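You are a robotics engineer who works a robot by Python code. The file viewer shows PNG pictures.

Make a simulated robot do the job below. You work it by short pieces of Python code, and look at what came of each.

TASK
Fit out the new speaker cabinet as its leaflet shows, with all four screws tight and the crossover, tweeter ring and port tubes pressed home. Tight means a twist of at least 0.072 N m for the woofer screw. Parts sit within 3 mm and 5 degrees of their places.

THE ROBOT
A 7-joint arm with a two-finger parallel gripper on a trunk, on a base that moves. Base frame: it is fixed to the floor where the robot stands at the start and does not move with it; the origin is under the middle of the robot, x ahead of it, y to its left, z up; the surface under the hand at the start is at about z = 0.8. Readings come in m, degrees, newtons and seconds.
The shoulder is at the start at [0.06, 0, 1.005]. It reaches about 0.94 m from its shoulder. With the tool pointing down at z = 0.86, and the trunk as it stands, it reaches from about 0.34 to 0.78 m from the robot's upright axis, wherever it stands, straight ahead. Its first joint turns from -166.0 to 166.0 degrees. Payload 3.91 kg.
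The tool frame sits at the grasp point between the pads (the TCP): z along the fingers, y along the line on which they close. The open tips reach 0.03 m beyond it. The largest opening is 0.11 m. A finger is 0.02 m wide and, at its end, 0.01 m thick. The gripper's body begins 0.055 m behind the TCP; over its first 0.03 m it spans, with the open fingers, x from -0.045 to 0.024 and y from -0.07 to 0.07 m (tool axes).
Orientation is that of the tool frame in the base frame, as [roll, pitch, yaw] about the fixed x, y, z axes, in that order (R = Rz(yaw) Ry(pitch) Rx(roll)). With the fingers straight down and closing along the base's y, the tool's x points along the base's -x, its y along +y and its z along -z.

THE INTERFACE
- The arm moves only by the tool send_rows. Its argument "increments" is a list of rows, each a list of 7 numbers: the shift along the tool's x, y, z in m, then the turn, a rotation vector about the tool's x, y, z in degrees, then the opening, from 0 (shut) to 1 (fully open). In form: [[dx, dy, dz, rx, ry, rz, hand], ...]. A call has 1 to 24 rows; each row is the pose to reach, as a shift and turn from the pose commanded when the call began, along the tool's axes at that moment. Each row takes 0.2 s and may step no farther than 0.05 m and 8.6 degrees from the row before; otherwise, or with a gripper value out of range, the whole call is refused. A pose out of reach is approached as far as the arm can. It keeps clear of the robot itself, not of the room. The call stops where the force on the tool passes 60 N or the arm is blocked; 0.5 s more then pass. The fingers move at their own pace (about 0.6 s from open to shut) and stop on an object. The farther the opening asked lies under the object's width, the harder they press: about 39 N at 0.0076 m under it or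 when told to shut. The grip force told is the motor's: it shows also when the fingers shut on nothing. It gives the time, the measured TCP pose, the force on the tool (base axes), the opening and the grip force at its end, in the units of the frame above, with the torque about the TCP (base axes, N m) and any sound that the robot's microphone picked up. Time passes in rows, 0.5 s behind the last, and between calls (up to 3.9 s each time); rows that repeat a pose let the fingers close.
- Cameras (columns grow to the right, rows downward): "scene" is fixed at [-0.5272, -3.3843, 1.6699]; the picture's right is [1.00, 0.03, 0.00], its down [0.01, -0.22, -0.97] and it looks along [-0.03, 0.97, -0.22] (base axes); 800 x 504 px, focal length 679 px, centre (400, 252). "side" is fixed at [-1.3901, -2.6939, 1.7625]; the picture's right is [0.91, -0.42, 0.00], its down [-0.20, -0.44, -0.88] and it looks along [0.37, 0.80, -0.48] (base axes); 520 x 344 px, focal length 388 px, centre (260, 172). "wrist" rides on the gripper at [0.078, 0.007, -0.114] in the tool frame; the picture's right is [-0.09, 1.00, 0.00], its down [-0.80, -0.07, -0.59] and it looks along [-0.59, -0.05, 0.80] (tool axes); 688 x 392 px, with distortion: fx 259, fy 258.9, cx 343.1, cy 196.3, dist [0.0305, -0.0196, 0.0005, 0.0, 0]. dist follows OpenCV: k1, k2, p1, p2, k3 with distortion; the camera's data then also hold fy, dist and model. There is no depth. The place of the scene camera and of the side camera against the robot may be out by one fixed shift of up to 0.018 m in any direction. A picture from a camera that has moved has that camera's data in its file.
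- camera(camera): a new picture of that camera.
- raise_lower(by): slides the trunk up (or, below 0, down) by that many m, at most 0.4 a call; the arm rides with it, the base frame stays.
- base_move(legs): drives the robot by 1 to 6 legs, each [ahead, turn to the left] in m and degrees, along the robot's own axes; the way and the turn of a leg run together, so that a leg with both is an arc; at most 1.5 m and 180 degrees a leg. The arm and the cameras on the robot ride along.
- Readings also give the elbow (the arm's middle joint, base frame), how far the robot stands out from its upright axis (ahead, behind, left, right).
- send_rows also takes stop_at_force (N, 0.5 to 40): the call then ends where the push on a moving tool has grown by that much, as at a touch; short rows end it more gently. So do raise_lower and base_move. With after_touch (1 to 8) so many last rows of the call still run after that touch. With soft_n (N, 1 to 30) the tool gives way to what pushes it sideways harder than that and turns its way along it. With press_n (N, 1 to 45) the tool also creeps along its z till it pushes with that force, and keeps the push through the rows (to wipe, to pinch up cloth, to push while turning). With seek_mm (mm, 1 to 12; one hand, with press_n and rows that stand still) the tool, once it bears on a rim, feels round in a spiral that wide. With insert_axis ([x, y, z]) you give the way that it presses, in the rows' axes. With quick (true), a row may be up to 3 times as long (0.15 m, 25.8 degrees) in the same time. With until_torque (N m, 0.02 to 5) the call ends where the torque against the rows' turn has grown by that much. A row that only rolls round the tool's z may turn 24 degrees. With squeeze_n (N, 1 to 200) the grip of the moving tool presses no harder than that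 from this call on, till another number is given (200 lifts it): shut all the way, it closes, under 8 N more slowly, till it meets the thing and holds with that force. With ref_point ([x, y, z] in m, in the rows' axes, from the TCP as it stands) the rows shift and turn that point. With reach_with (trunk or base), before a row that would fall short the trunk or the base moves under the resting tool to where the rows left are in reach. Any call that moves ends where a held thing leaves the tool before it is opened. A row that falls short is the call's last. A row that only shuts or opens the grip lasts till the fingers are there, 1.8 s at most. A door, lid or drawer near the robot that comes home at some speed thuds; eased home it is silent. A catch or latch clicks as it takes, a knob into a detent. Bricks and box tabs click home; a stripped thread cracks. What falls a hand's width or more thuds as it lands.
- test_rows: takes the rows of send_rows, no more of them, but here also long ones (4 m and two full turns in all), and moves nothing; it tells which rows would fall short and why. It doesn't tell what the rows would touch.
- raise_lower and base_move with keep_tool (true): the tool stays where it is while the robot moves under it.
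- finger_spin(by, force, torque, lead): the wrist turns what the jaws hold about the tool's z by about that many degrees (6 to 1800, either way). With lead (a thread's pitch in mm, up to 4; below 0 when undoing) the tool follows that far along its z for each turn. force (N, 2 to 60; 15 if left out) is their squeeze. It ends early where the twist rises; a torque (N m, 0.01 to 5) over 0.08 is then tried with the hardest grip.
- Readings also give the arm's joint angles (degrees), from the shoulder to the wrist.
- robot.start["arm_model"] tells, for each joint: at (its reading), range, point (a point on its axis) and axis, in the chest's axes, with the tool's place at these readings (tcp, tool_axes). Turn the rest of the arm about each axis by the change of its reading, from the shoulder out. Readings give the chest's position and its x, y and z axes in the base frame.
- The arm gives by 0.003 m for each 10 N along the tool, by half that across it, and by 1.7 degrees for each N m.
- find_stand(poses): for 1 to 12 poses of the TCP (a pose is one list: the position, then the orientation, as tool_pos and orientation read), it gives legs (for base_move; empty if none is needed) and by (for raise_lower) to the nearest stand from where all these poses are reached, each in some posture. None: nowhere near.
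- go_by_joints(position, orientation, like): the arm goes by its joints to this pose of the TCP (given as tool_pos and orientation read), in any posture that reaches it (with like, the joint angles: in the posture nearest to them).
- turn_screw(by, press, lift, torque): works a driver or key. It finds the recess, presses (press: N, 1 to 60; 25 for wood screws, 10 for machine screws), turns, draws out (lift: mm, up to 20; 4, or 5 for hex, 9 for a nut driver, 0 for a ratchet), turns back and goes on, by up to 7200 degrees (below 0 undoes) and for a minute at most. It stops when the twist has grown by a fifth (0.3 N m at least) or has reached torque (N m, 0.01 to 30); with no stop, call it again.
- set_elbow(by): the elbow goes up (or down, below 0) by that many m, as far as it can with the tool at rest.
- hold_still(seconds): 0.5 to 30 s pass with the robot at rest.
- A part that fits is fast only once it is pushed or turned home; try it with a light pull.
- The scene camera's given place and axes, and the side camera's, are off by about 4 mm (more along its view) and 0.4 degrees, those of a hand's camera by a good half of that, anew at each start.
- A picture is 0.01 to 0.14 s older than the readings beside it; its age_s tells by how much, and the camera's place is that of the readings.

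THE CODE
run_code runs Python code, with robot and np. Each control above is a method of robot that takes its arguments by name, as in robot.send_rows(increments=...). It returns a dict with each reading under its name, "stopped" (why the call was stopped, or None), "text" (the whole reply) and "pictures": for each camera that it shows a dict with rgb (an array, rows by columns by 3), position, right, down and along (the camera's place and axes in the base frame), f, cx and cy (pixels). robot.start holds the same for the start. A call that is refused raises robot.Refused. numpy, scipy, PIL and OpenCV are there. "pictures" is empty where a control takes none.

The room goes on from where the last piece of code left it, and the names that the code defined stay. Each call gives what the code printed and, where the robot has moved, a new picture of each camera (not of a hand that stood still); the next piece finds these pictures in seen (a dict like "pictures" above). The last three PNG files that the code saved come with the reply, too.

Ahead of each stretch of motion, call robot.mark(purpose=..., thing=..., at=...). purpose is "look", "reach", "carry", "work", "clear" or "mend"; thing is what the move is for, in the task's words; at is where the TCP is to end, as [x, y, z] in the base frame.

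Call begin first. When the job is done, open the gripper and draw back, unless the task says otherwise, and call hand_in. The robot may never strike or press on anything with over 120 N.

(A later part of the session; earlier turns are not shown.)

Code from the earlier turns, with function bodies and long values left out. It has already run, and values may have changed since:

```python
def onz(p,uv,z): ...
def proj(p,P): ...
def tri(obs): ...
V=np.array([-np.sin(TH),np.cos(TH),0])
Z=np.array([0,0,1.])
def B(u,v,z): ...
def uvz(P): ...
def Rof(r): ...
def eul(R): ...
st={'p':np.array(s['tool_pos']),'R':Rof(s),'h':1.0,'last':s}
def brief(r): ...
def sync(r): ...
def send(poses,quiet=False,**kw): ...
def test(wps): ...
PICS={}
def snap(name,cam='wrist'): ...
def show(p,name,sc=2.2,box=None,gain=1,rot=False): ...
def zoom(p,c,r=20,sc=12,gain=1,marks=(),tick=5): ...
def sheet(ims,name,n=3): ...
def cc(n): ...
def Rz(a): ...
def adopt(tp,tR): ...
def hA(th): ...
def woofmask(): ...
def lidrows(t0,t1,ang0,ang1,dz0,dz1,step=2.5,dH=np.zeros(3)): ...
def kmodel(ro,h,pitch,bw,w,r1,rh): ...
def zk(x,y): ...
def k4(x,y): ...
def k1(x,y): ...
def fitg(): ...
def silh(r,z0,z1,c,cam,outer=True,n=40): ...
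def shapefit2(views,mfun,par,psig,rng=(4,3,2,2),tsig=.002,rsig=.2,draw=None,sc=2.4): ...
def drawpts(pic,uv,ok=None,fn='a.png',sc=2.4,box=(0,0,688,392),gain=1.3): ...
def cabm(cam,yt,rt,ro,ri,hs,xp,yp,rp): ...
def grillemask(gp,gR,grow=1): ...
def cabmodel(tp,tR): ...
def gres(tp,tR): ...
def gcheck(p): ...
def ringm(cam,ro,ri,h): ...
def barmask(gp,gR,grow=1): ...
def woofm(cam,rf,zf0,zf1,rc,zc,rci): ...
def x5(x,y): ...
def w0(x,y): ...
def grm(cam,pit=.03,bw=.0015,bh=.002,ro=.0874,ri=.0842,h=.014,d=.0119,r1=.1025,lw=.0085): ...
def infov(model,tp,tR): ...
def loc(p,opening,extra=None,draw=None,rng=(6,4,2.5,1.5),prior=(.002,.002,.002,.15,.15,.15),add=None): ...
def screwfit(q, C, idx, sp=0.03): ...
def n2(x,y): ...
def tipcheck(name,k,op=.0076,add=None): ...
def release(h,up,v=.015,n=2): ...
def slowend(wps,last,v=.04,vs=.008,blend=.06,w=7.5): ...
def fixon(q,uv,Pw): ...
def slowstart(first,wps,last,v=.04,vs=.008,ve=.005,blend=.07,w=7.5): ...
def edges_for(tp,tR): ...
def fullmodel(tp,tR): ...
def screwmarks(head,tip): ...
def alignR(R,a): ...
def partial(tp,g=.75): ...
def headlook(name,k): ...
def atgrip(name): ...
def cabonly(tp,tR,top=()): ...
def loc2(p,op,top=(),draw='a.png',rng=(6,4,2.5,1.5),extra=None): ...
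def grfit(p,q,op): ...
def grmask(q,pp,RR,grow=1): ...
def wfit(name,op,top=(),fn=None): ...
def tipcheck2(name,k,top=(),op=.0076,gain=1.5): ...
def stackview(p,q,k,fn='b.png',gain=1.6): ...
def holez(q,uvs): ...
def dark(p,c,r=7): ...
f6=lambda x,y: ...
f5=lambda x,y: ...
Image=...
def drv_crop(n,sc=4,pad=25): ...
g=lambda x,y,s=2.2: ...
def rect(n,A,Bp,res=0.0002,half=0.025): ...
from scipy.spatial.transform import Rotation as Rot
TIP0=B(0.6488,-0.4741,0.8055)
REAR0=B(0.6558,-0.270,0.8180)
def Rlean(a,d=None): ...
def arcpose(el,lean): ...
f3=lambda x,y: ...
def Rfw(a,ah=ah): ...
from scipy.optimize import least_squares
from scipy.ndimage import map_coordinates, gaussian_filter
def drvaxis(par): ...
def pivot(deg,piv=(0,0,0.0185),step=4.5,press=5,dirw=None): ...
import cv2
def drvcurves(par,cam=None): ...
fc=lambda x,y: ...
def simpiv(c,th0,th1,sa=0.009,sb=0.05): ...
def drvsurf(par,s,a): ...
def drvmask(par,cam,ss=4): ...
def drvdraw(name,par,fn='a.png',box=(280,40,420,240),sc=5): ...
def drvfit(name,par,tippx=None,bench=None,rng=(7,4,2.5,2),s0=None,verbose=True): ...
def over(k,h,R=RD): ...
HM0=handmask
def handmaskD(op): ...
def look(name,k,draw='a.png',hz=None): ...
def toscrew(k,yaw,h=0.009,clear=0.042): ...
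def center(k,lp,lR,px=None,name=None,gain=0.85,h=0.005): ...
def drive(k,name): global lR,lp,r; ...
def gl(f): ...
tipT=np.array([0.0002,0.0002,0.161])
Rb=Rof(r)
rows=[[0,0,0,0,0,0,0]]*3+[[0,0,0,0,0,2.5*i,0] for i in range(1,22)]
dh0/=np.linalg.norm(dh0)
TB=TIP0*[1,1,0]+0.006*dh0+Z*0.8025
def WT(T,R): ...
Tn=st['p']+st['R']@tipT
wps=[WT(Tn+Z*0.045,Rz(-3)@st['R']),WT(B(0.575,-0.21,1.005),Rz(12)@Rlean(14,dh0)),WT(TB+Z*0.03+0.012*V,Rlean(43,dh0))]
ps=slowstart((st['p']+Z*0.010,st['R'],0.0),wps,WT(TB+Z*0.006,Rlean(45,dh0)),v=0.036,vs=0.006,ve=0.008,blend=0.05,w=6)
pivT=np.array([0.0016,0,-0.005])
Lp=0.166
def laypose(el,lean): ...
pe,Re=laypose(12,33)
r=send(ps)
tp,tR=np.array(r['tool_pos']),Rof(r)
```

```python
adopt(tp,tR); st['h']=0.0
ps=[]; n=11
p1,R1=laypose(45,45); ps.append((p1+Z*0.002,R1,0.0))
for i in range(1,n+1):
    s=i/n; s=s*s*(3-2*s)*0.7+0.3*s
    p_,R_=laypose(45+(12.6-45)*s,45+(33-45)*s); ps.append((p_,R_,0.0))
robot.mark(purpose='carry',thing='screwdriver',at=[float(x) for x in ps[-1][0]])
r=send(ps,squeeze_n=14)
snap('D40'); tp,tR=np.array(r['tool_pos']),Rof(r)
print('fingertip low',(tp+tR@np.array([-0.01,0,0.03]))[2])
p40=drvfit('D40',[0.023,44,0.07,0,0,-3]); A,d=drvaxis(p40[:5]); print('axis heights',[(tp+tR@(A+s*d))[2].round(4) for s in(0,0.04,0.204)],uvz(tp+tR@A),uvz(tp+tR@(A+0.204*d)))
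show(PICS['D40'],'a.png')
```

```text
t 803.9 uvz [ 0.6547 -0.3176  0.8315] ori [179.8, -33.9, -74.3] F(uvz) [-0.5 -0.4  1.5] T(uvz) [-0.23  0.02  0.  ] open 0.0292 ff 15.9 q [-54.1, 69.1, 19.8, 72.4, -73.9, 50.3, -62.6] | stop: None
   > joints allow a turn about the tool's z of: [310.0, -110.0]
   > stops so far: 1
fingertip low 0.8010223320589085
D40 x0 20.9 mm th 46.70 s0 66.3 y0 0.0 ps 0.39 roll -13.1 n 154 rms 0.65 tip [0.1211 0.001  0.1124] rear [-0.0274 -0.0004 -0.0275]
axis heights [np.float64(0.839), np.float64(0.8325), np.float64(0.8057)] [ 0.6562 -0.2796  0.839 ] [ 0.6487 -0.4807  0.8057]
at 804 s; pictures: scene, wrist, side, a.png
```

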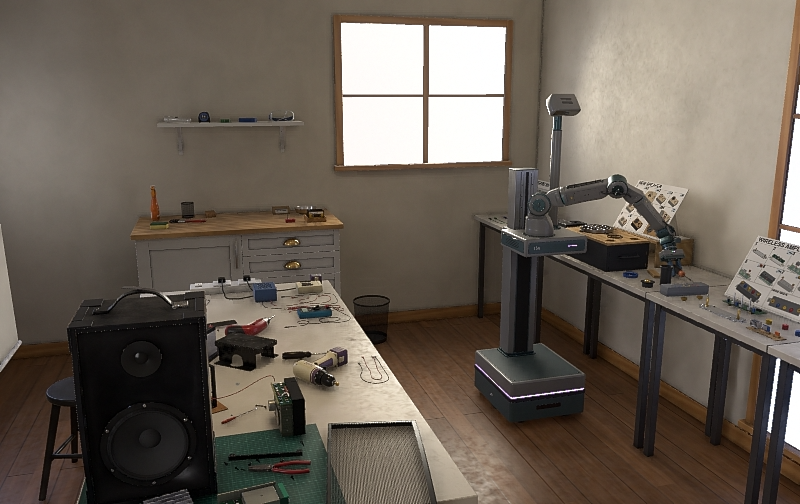

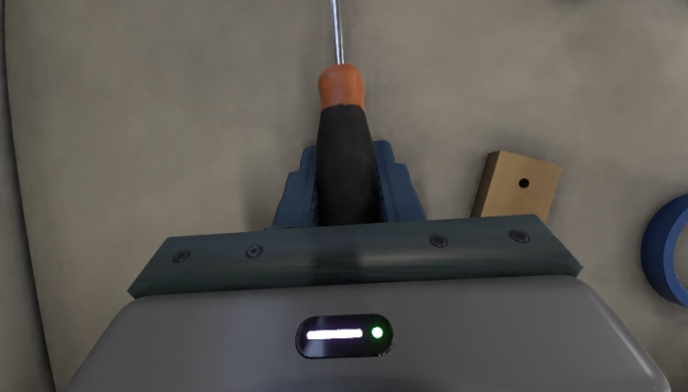

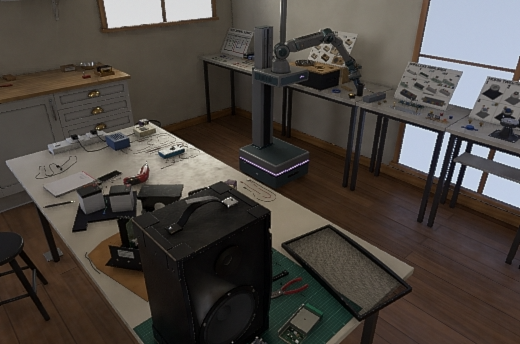

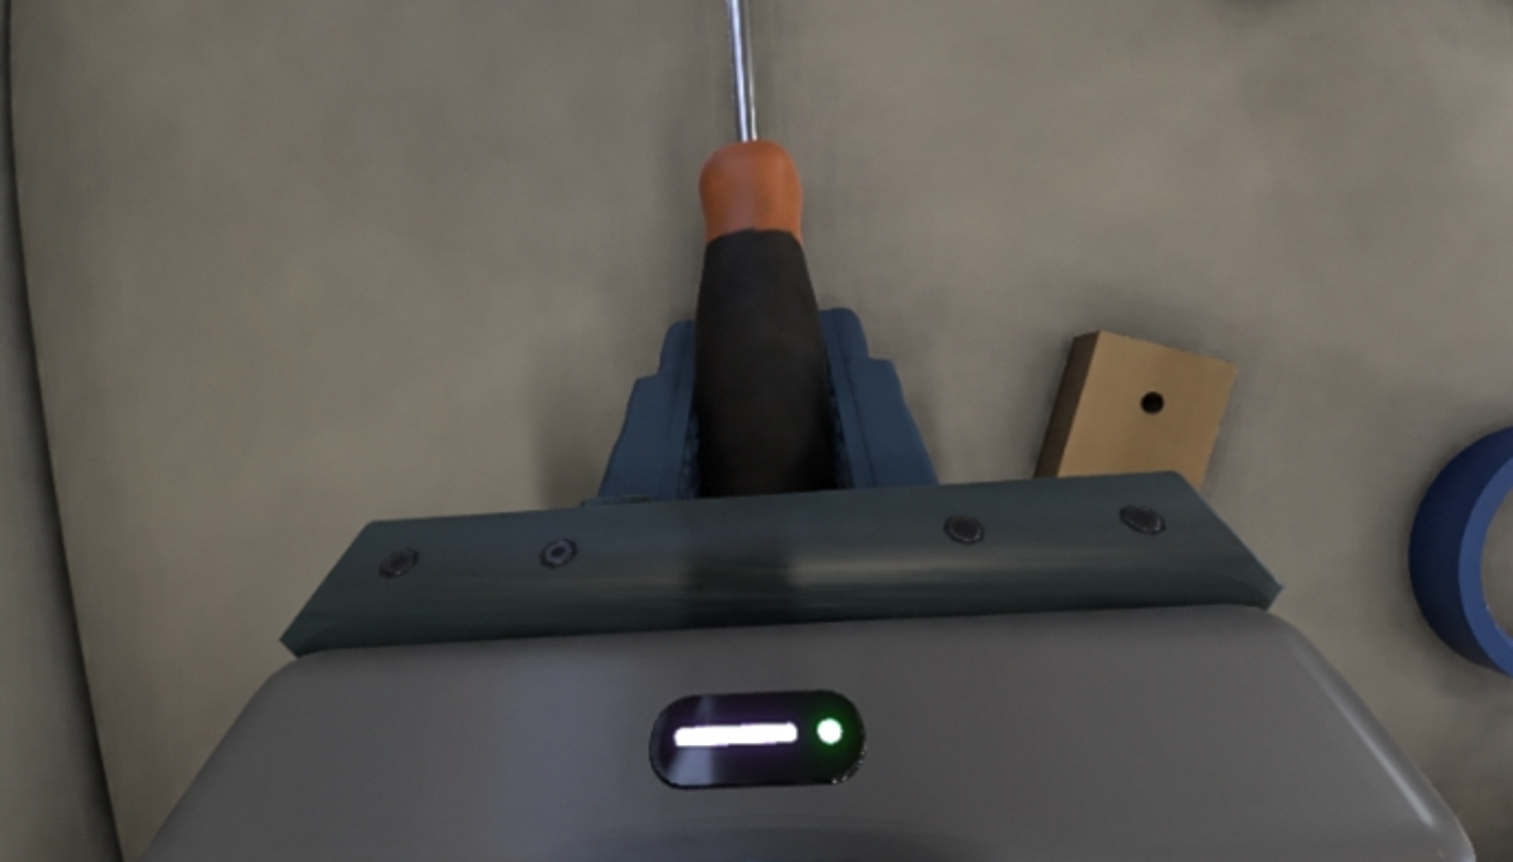

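```python
def around(n,P,r=45,sc=6,gain=1.6):
    q=cc(n); c=proj(q,P); return zoom(PICS[n],c,r=r,sc=sc,gain=gain,tick=20)
vis=[]
for n in PICS:
    if 'position' not in PICS[n] or PICS[n]['rgb'].shape[1]!=688: continue
    try: q=cc(n)
    except Exception: continue
    P=B(0.413,-0.439,0.82); w=P-q['position']
    if w@q['along']<0.05: continue
    c=proj(q,P)
    if 25<c[0]<663 and 15<c[1]<377 and not HM0(0.03)[int(c[1]),int(c[0])] and np.linalg.norm(w)<0.6: vis.append((n,round(float(np.linalg.norm(w)),2),c.round().tolist(),round(float(np.degrees(np.arcsin(-w[2]/np.linalg.norm(w)))))))
print(vis)
sheet([around(n,B(0.413,-0.439,0.82)) for n in ['D3b','D39','N1','X5']],'a.png',2)
```

```text
[('X5', 0.45, [165.0, 174.0], 44), ('N1', 0.43, [121.0, 32.0], 54), ('N2', 0.26, [168.0, 56.0], 40), ('N4', 0.27, [196.0, 84.0], 39), ('N26', 0.25, [339.0, 152.0], 56), ('D1', 0.33, [463.0, 83.0], 36), ('D3', 0.37, [585.0, 75.0], 42), ('D3b', 0.37, [583.0, 76.0], 42), ('D5', 0.33, [550.0, 88.0], 27), ('D10', 0.31, [240.0, 119.0], 42), ('D11', 0.32, [143.0, 32.0], 46), ('D12', 0.3, [217.0, 105.0], 43), ('D39', 0.35, [611.0, 99.0], 43)]
at 804 s; pictures: a.png
```

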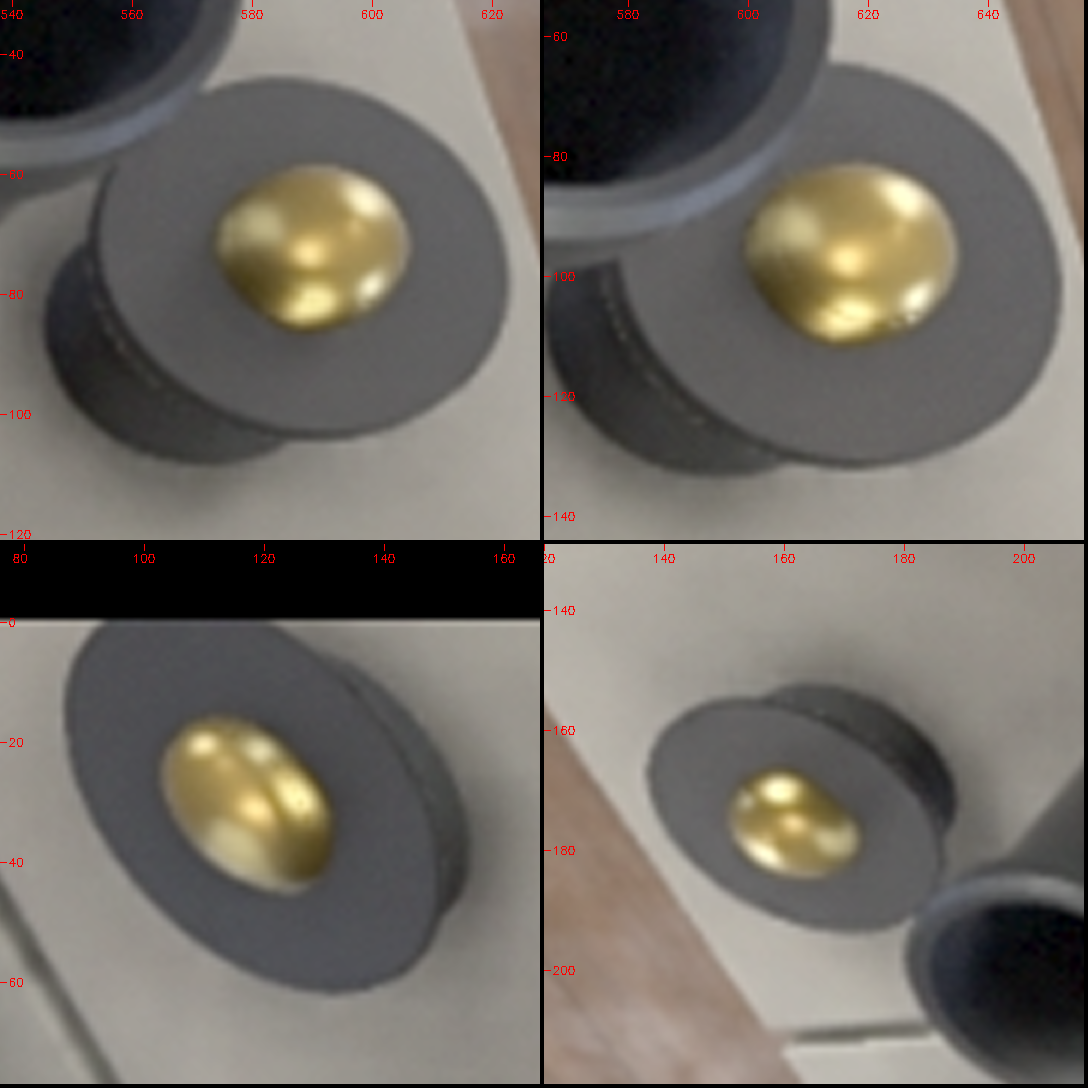

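```python
def ringfit(views,model,par,psig,rng=(6,4,2.5,1.5),tsig=0.0015,rsig=0.2,minc=5,draw=None,dr=60,dsc=5,n=60,verbose=True,gain=1.7):
    """views: list of (pic rgb name, cam dict, mask or None); model(par)-> list of (centre3, radius, lo, hi[, R]): arc, in deg from the side nearest the camera"""
    par=np.array(par,float); psig=np.array(psig,float); p0=par.copy(); nv=len(views); off=np.zeros((nv,6))
    ims=[gaussian_filter(PICS[v[0]]['rgb'].astype(float),(0.6,0.6,0)) for v in views]
    def camof(i,o):
        q=dict(views[i][1]); Rm=Rot.from_rotvec(np.radians(o[3:]*rsig)).as_matrix(); q['position']=q['position']+o[:3]*tsig
        for k in('right','down','along'): q[k]=Rm@q[k]
        return q
    def pt(ring,a):
        e=np.stack([np.cos(a),np.sin(a),0*a],1)
        if len(ring)>4: e=e@ring[4].T
        return ring[0]+ring[1]*e
    for rg in rng:
        obs=[]; M=model(par)
        for i,v in enumerate(views):
            q=camof(i,off[i])
            for j,ring in enumerate(M):
                w=q['position']-ring[0]
                if len(ring)>4: w=ring[4].T@w
                a0=np.arctan2(w[1],w[0]); a=a0+np.radians(np.linspace(ring[2],ring[3],max(5,int(n*(ring[3]-ring[2])/360)),endpoint=ring[3]-ring[2]<360))
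                uv=proj(q,pt(ring,a)); t=proj(q,pt(ring,a+0.01))-uv; nn=np.stack([t[:,1],-t[:,0]],1)/np.linalg.norm(t,axis=1)[:,None]
                A_=[];Q_=[];N_=[]
                for a_,u,n_ in zip(a,uv,nn):
                    if not(3<u[0]<684 and 3<u[1]<388): continue
                    if v[2] is not None and v[2][int(u[1]),int(u[0])]: continue
                    tt=np.arange(-rg,rg+.01,0.25); pts=u+tt[:,None]*n_
                    f=lambda o:np.stack([map_coordinates(ims[i][...,k],(pts+o*n_)[:,::-1].T,order=1,mode='nearest') for k in range(3)],1)
                    gm=np.linalg.norm(f(0.5)-f(-0.5),axis=1); k=gm.argmax()
                    if gm[k]>minc and 0<k<len(tt)-1:
                        dk=0.5*(gm[k-1]-gm[k+1])/(gm[k-1]-2*gm[k]+gm[k+1]-1e-9); A_.append(a_);Q_.append(u+(tt[k]+0.25*dk)*n_);N_.append(n_)
                if A_: obs.append((i,j,np.array(A_),np.array(Q_),np.array(N_)))
        def res(x):
            p=p0+x[:len(par)]*psig; o=x[len(par):].reshape(nv,6); M=model(p); cams=[camof(i,o[i]) for i in range(nv)]
            e=np.concatenate([((proj(cams[i],pt(M[j],a))-Q)*N).sum(1) for i,j,a,Q,N in obs])
            e=np.sign(e)*np.sqrt(0.25*np.log1p(e*e/0.25))/0.5
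            return np.concatenate([e,x])
        so=least_squares(res,np.concatenate([(par-p0)/psig,off.ravel()])); par=p0+so.x[:len(par)]*psig; off=so.x[len(par):].reshape(nv,6)
    J=so.jac; sd=np.sqrt(np.diag(np.linalg.inv(J.T@J)))[:len(par)]*psig
    if verbose: print('par',par.round(4),'sd',sd.round(4),'n',sum(len(o[2]) for o in obs))
    if draw:
        M=model(par); tiles=[]
        for i,v in enumerate(views):
            q=camof(i,off[i]); mk=np.vstack([proj(q,pt(M[j],a)) for ii,j,a,Q,N in obs if ii==i]); c=(mk.min(0)+mk.max(0))/2
            im=np.clip(cv2.warpAffine(np.ascontiguousarray(PICS[v[0]]['rgb']),np.array([[dsc,0,(dr-c[0])*dsc],[0,dsc,(dr-c[1])*dsc]]),(2*dr*dsc,2*dr*dsc),flags=cv2.INTER_CUBIC)*gain,0,255).astype(np.uint8)
            for u in (mk-c+dr)*dsc: cv2.circle(im,(int(u[0]+.5),int(u[1]+.5)),1,(0,255,0),-1)
            tiles.append(im)
        sheet(tiles,draw,min(3,len(tiles)))
    ringfit.cams=[camof(i,off[i]) for i in range(nv)]
    return par
ZB=0.8005
def V_(n,op=0.03): return (n,cc(n),HM0(op))
twm=lambda p:[(B(p[0],p[1],p[3]),p[2],0,360),(B(p[0],p[1],ZB),p[4],-50,50)]
twp=ringfit([V_('D3b'),V_('D39'),V_('N1'),V_('X5',0.06)],twm,[0.413,-0.439,0.033,0.824,0.024],[.01,.01,.005,.006,.005],draw='a.png',dr=50,rng=(8,5,3,1.5))
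tum=lambda p:[(B(p[0],p[1],p[3]),p[2],100,260),(B(p[0],p[1],ZB),p[4],-60,60)]
for n in ['D3b','D39','D8','D13']: print(n,proj(cc(n),B(0.49,-0.44,0.89)))
sheet([around(n,B(0.49,-0.44,0.86),r=85,sc=4,gain=2.2) for n in ['D39','D8','D13','X5']],'b.png',2)
```

```text
par [ 0.4119 -0.4386  0.0319  0.8249  0.0247] sd [0.0011 0.0011 0.0001 0.0005 0.0004] n 261
D3b [554.1837  28.9573]
D39 [588.7276  57.303 ]
D8 [107.8268  75.9372]
D13 [71.2055 87.1841]
at 804 s; pictures: a.png, b.png
```

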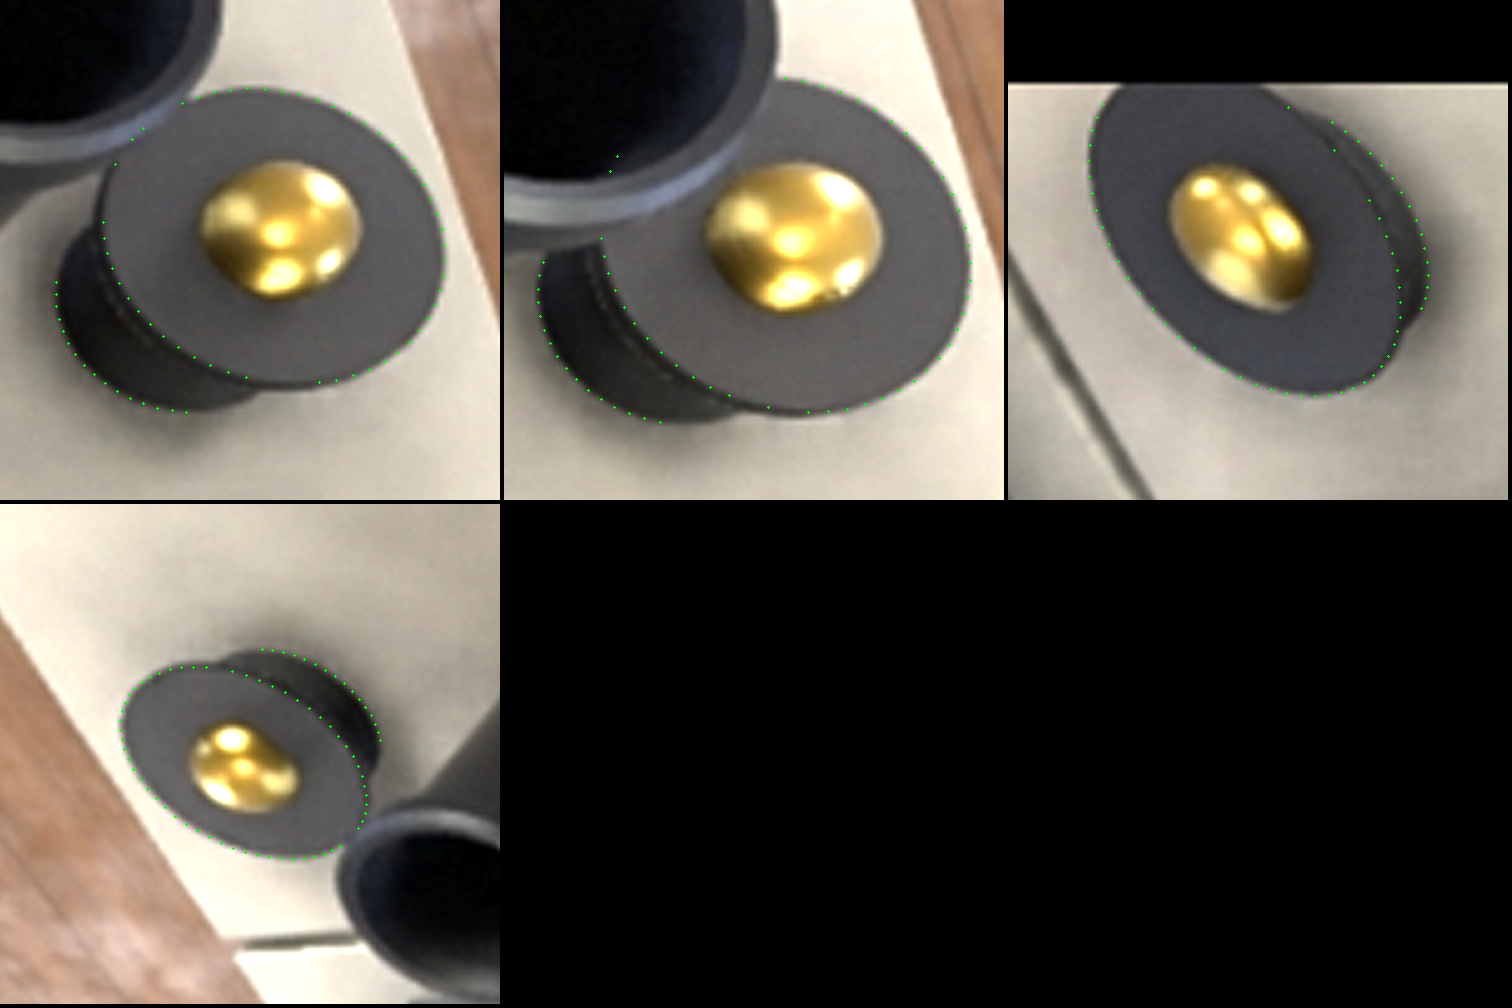

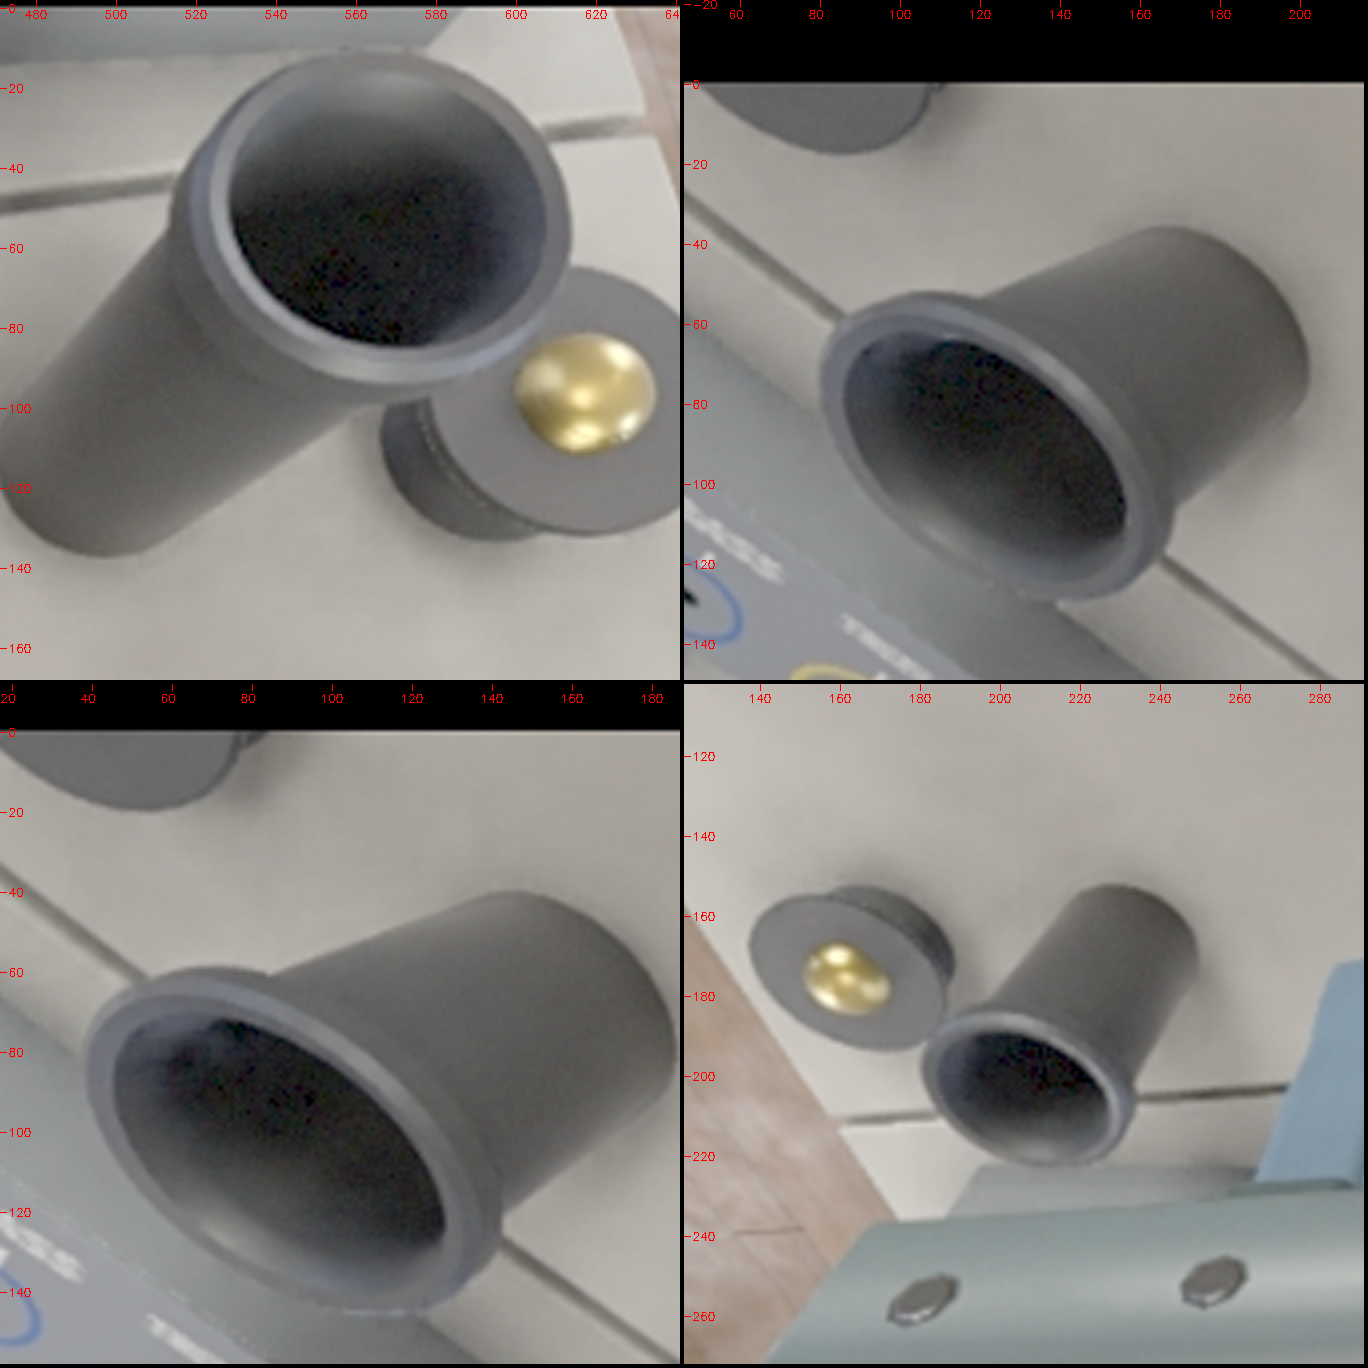

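```python
tum=lambda p:[(B(p[0],p[1],p[3]),p[2],-100,100),(B(p[0],p[1],ZB),p[4],-70,70),(B(p[0],p[1],p[3]-0.001),p[5],115,245)]
vs=[V_('D3b'),V_('D39'),V_('D8'),V_('D13'),V_('X5',0.06)]
P1,res=tri([(cc('D39'),(568,48)),(cc('D8'),(121,92)),(cc('D13'),(88,104)),(cc('X5'),(210,203))]); print(uvz(P1),np.round(res,1))
u1=uvz(P1)
tup=ringfit(vs,tum,[u1[0],u1[1],0.0235,u1[2],0.024,0.028],[.01,.01,.005,.008,.005,.005],draw='a.png',dr=80,dsc=3,rng=(6,4,2.5,1.5))
show(PICS['N36'],'b.png',sc=5,box=(510,0,688,160),gain=1.5)
show(PICS['D5'],'c.png',sc=4,box=(500,140,688,320),gain=1.5) if False else show(PICS['D1'],'c.png',sc=6,box=(560,70,688,200),gain=1.5)
```

```text
[ 0.5003 -0.4498  0.8849] [[-4.4  3. ]
 [-0.2 -0. ]
 [-0.3  0.9]
 [-1.9  0.9]]
par [ 0.5035 -0.4455  0.025   0.8921  0.0251  0.0259] sd [0.0009 0.0009 0.0001 0.0003 0.0002 0.0002] n 339
at 804 s; pictures: a.png, b.png, c.png
```

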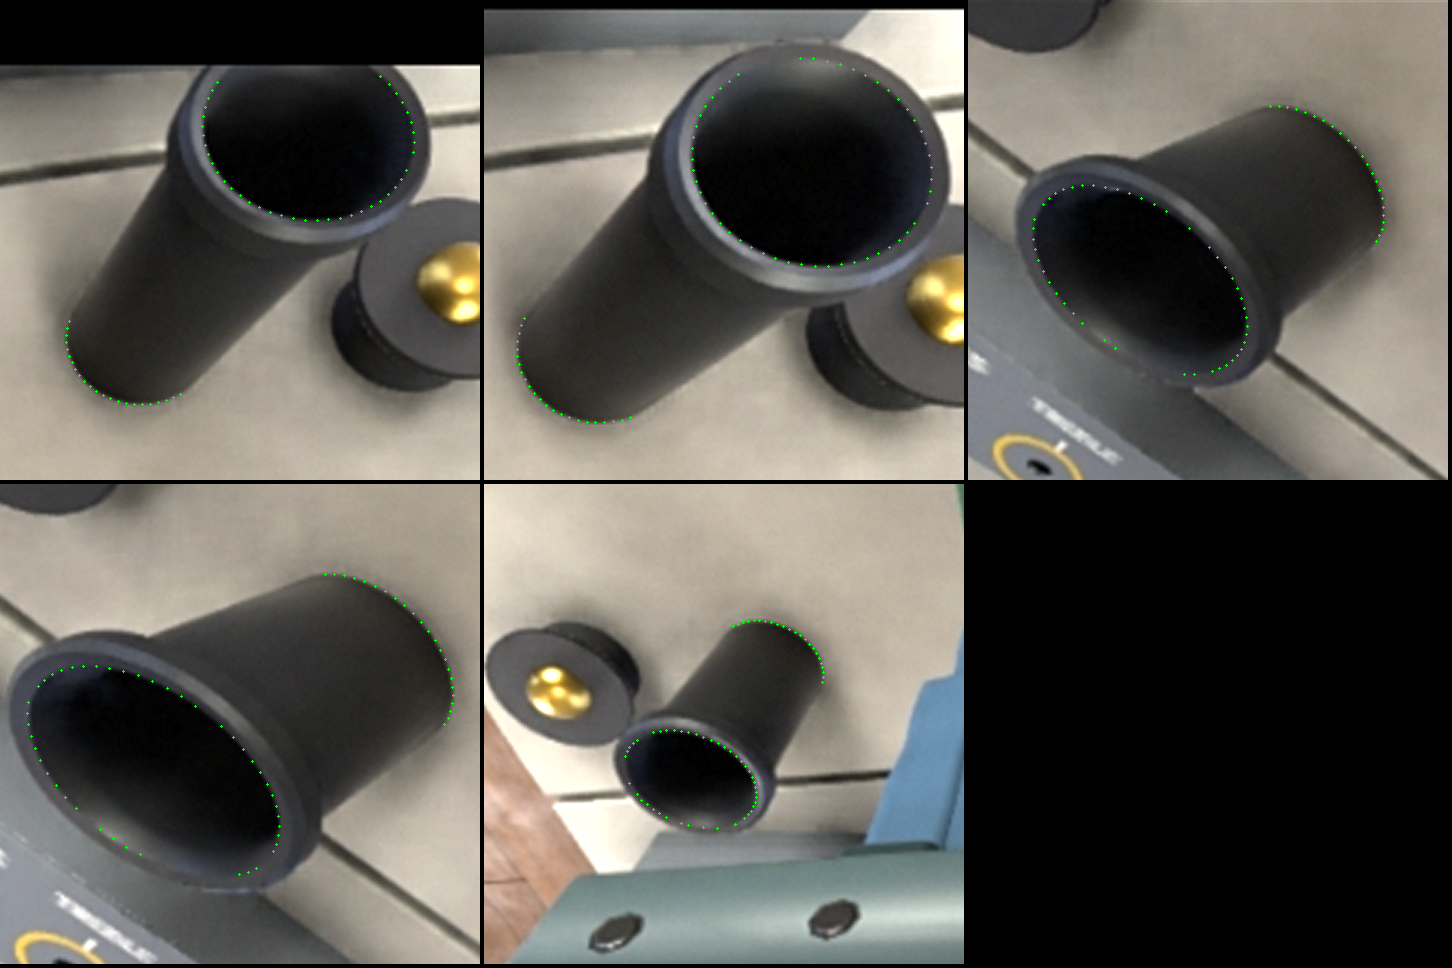

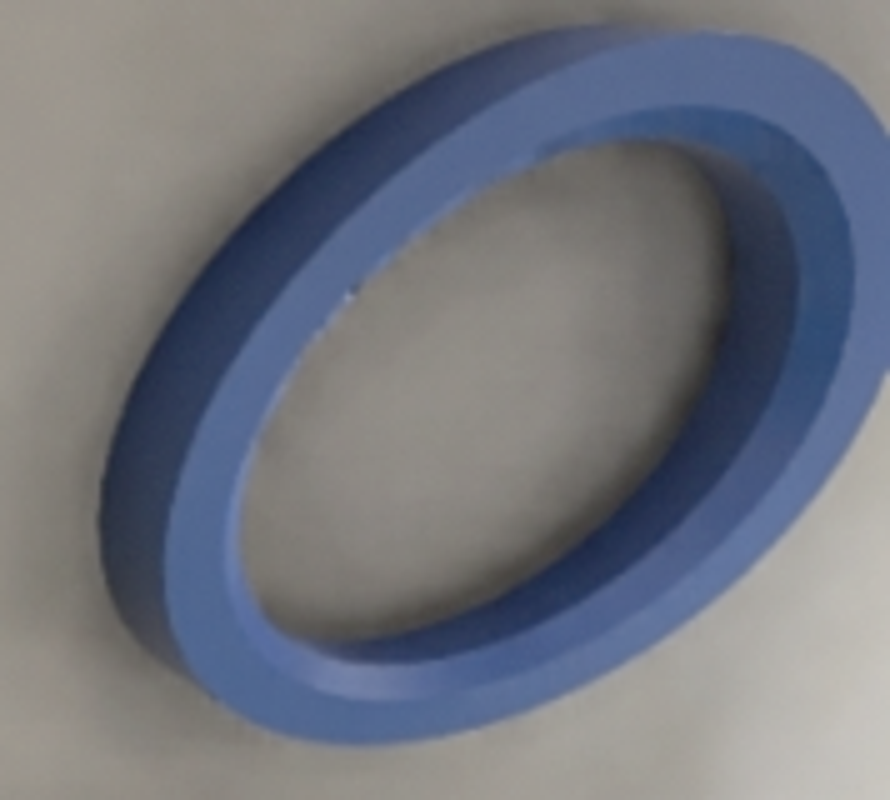

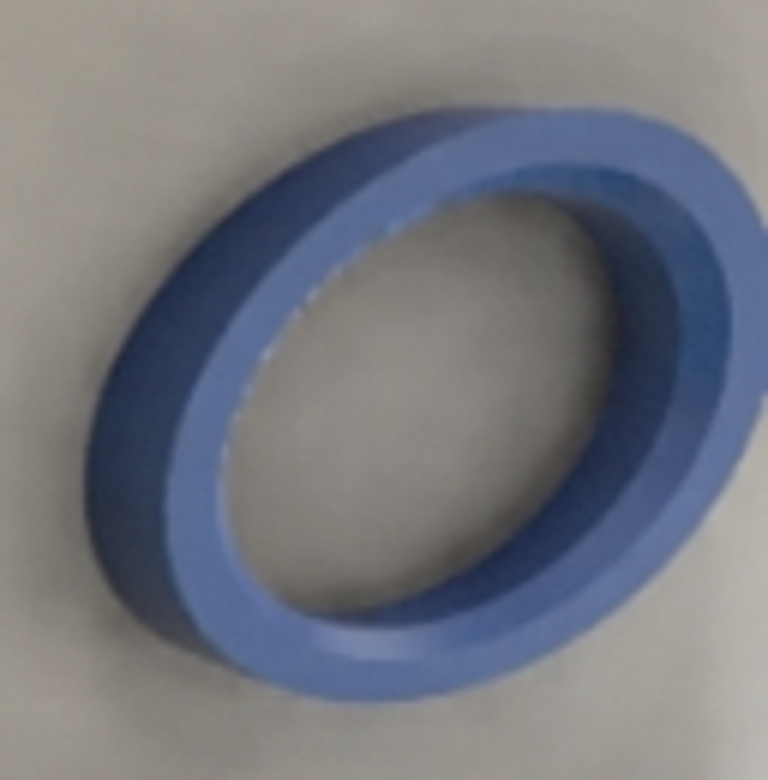

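```python
rim=lambda p:[(B(p[0],p[1],p[3]),p[2],0,360),(B(p[0],p[1],ZB),p[4],-70,70),(B(p[0],p[1],p[3]),p[5],70,290),(B(p[0],p[1],ZB),p[6],130,230)]
P1,res=tri([(cc('N36'),(510+535/5,388/5)),(cc('D1'),(560+470/6,70+405/6)),(cc('N38'),(1192/2.2,130/2.2))]); u1=uvz(P1); print(u1,np.round(res,1))
rip=ringfit([V_('N36'),V_('D1',0.06),V_('N38'),V_('D4',0.06),V_('N24'),V_('N26')],rim,[u1[0],u1[1],0.036,0.815,0.036,0.030,0.027],[.01,.01,.005,.006,.005,.005,.005],draw='a.png',dr=90,dsc=3,rng=(7,4,2.5,1.5))
tum2=lambda p:[(B(p[0],p[1],p[3]),p[2],-100,100),(B(p[0],p[1],ZB),p[4],-70,70),(B(p[0],p[1],p[3]-p[6]),p[5],100,260),(B(p[0],p[1],p[3]-p[7]),p[5],-85,85)]
tup=ringfit(vs,tum2,[0.5035,-0.4455,0.025,0.892,0.025,0.0305,0.002,0.011],[.005,.005,.002,.003,.002,.002,.001,.003],draw='b.png',dr=80,dsc=3,rng=(3,2.5,1.5),minc=2.5,gain=2.6)
```

```text
[ 0.4365 -0.258   0.8054] [[ 2.7  1.5]
 [-1.5 -2. ]
 [-1.   1.2]]
par [ 0.4316 -0.2547  0.0348  0.8034  0.0411  0.0337  0.0238] sd [0.0009 0.0008 0.0001 0.0003 0.0002 0.0001 0.0003] n 282
par [ 0.5033 -0.4455  0.0249  0.8919  0.0251  0.0299  0.0009  0.0084] sd [0.0008 0.0009 0.0001 0.0003 0.0002 0.0001 0.0001 0.0002] n 476
at 804 s; pictures: a.png, b.png
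```

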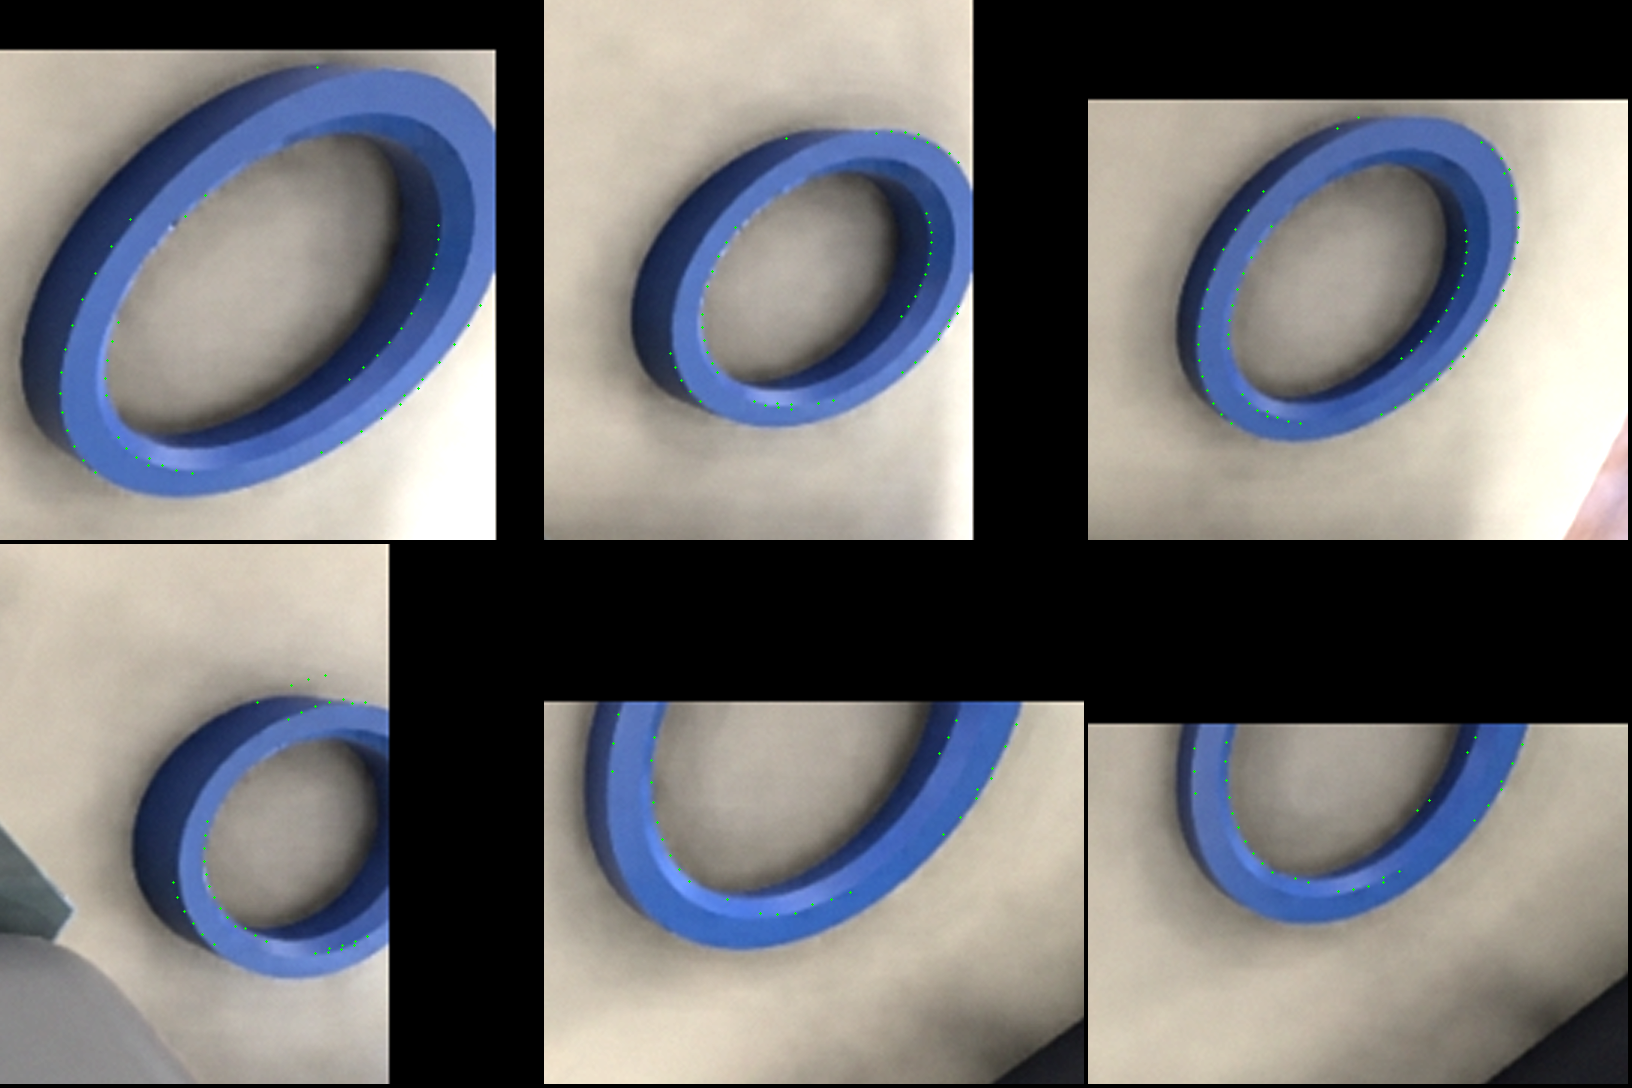

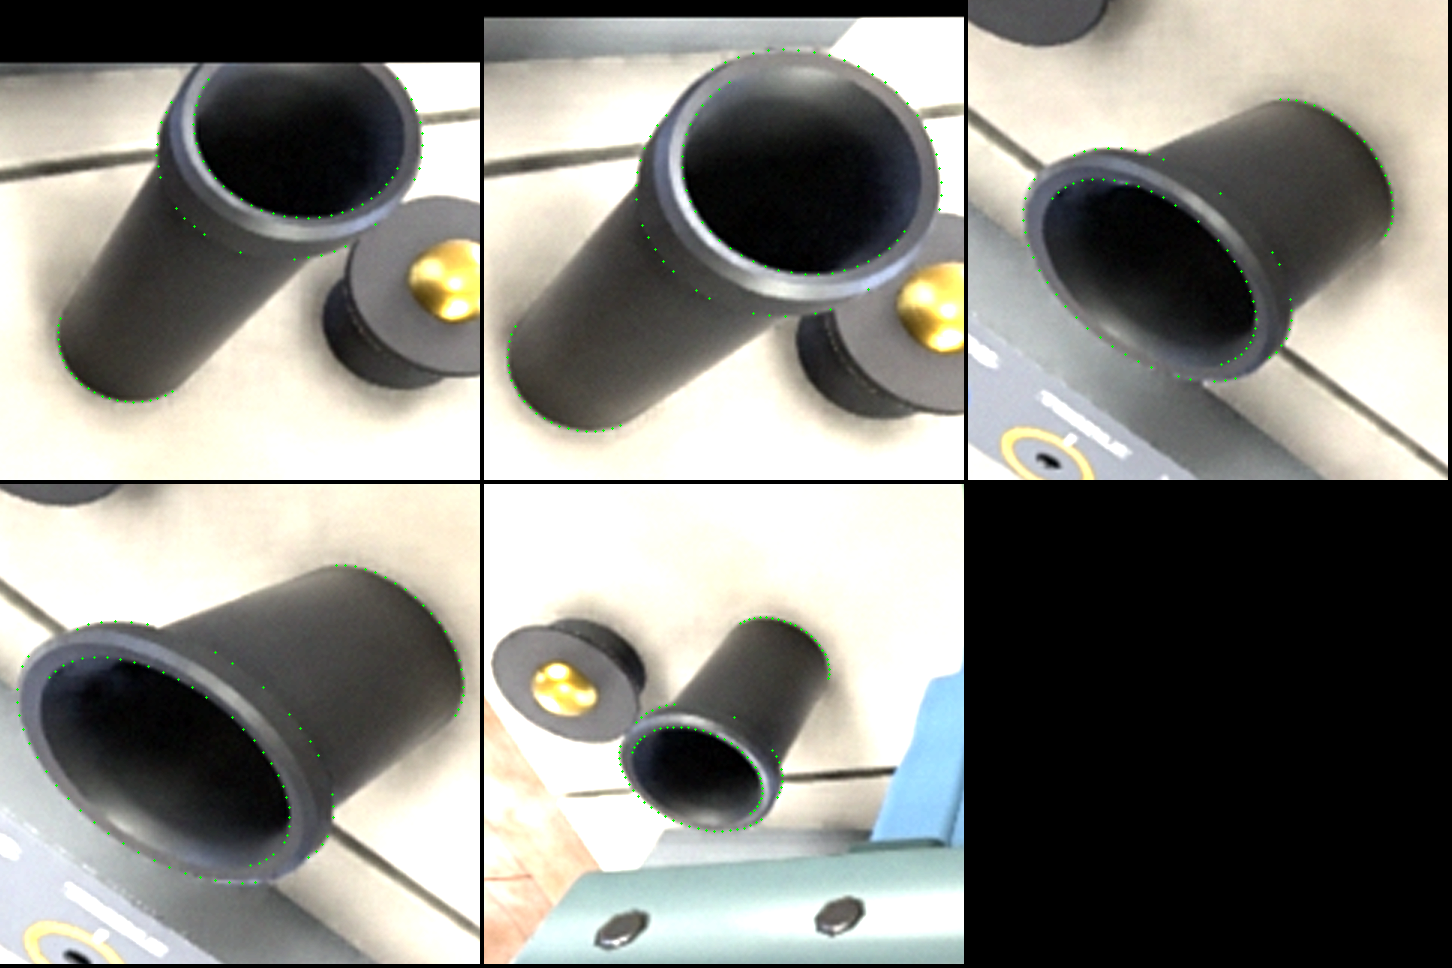

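```python
pts36=[(510+x/5-.4,y/5-.4) for x,y in [(165,580),(260,335),(450,130),(700,32),(350,745),(620,665),(800,515)]]
ptsD1=[(560+x/6-.4,70+y/6-.4) for x,y in [(167,510),(250,300),(430,145),(600,108),(370,702),(600,620),(740,470)]]
from scipy.optimize import least_squares as LS
def f_(x):
    o=[]
    for n,P_ in (('N36',pts36),('D1',ptsD1)):
        for u in P_:
            w=uvz(onz(cc(n),np.array(u),x[2])); o.append(np.hypot(w[0]-x[0],w[1]-x[1])-x[3])
    return np.array(o+[(x[2]-0.815)*0.3])
x=LS(f_,[0.44,-0.255,0.815,0.036]).x; print(x)
rip=ringfit([V_('N36'),V_('D1',0.06),V_('N38'),V_('D4',0.06),V_('N24'),V_('N26')],rim,[x[0],x[1],x[3],x[2],x[3],x[3]-0.0065,x[3]-0.0095],[.01,.01,.003,.004,.002,.003,.003],draw='a.png',dr=90,dsc=3,rng=(7,4,2.5,1.5))
```

```text
[ 0.4456 -0.2578  0.8165  0.0354]
par [ 0.4436 -0.2568  0.036   0.8135  0.036   0.03    0.0253] sd [0.0008 0.0007 0.0001 0.0001 0.0001 0.0001 0.0002] n 584
at 804 s; pictures: a.png
```

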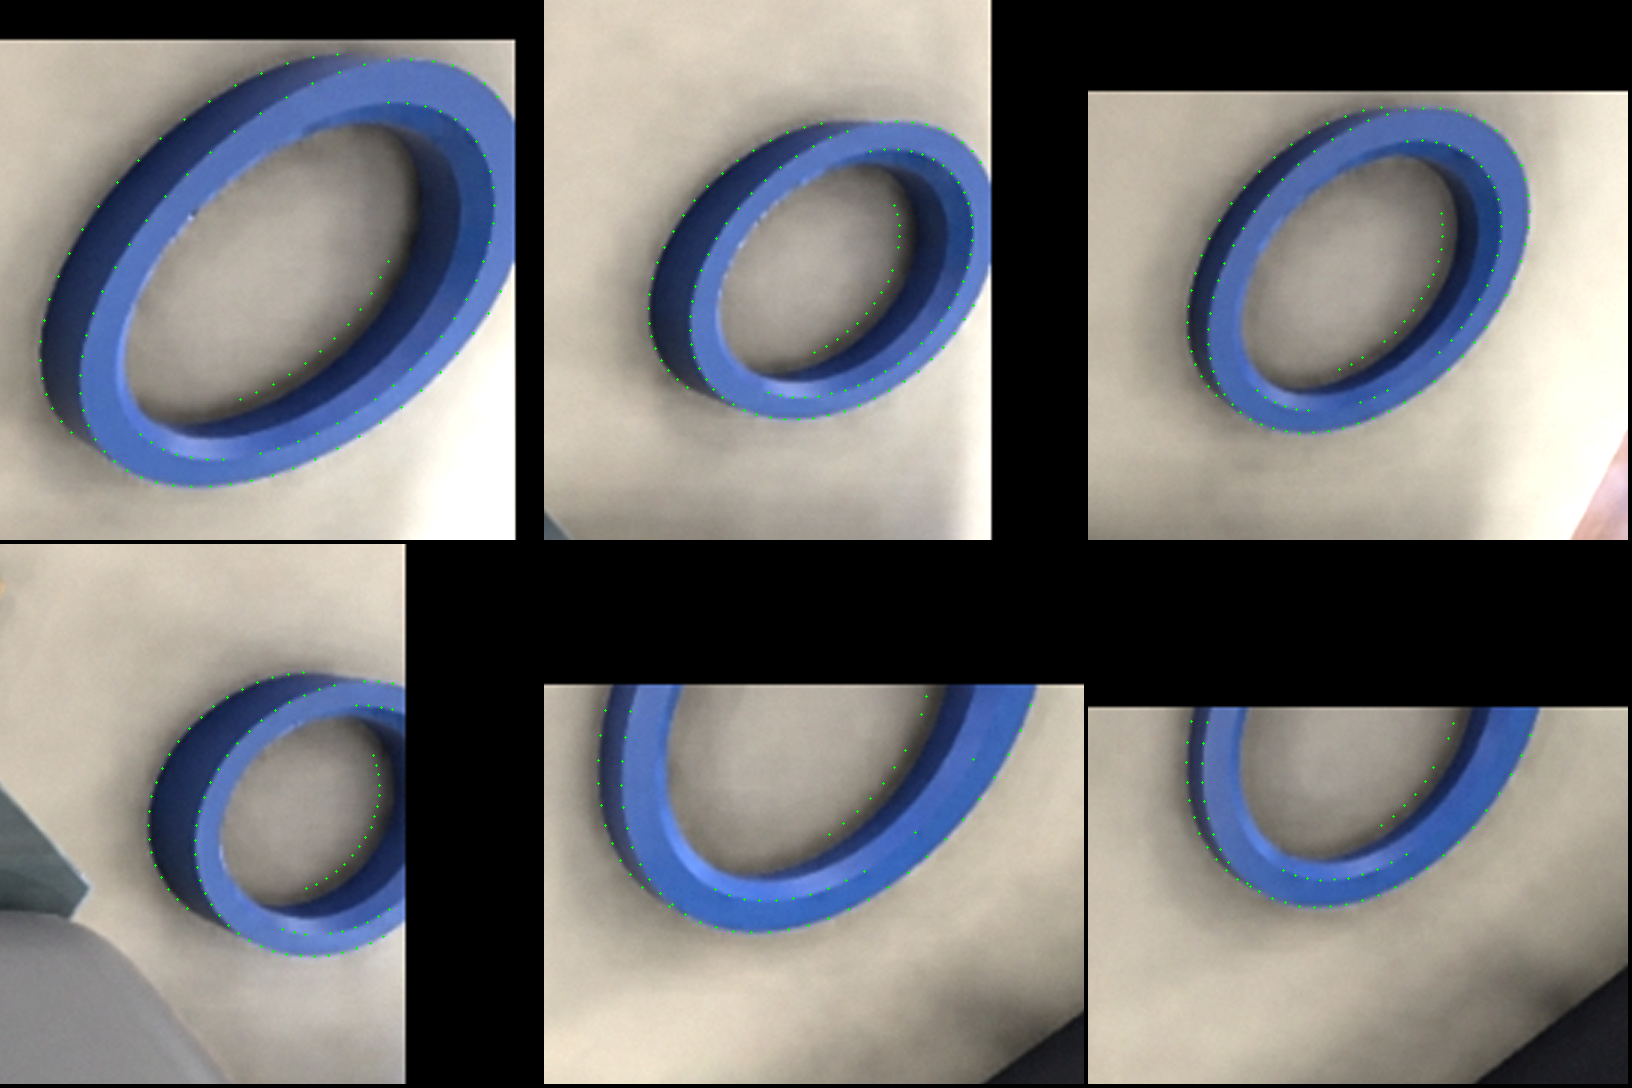

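```python
TW=B(twp[0],twp[1],twp[3]); RG=B(rip[0],rip[1],rip[3]); TU=B(tup[0],tup[1],tup[3])
adopt(tp,tR); st['h']=0.0
robot.mark(purpose='clear',thing='screwdriver',at=[float(x) for x in tp+Z*0.05])
ps=[(tp+Z*0.0005,tR,0.305),(tp+Z*0.001,tR,0.305),(tp+Z*0.002,tR,0.33),(tp+Z*0.010,tR,0.36),(tp+Z*0.028,tR,0.40),(tp+Z*0.052,Rlean(30,dh0),0.45)]
r=send(ps,squeeze_n=200)
snap('D41'); show(PICS['D41'],'a.png')
q=cc('D41'); Image.fromarray(rect('D41',REAR0,TIP0)).save('b.png')
```

```text
t 805.8 uvz [ 0.6529 -0.3217  0.8853] ori [-179.9, -29.2, -74.7] F(uvz) [-0.9 -0.2 -0.8] T(uvz) [ 0.01 -0.03  0.03] open 0.0491 ff 0.0 q [-50.1, 63.6, 24.3, 73.9, -67.5, 52.3, -70.6] | stop: None
   > joints allow a turn about the tool's z of: [310.0, -100.0]
   > stops so far: 1
at 806 s; pictures: scene, wrist, side, a.png, b.png
```

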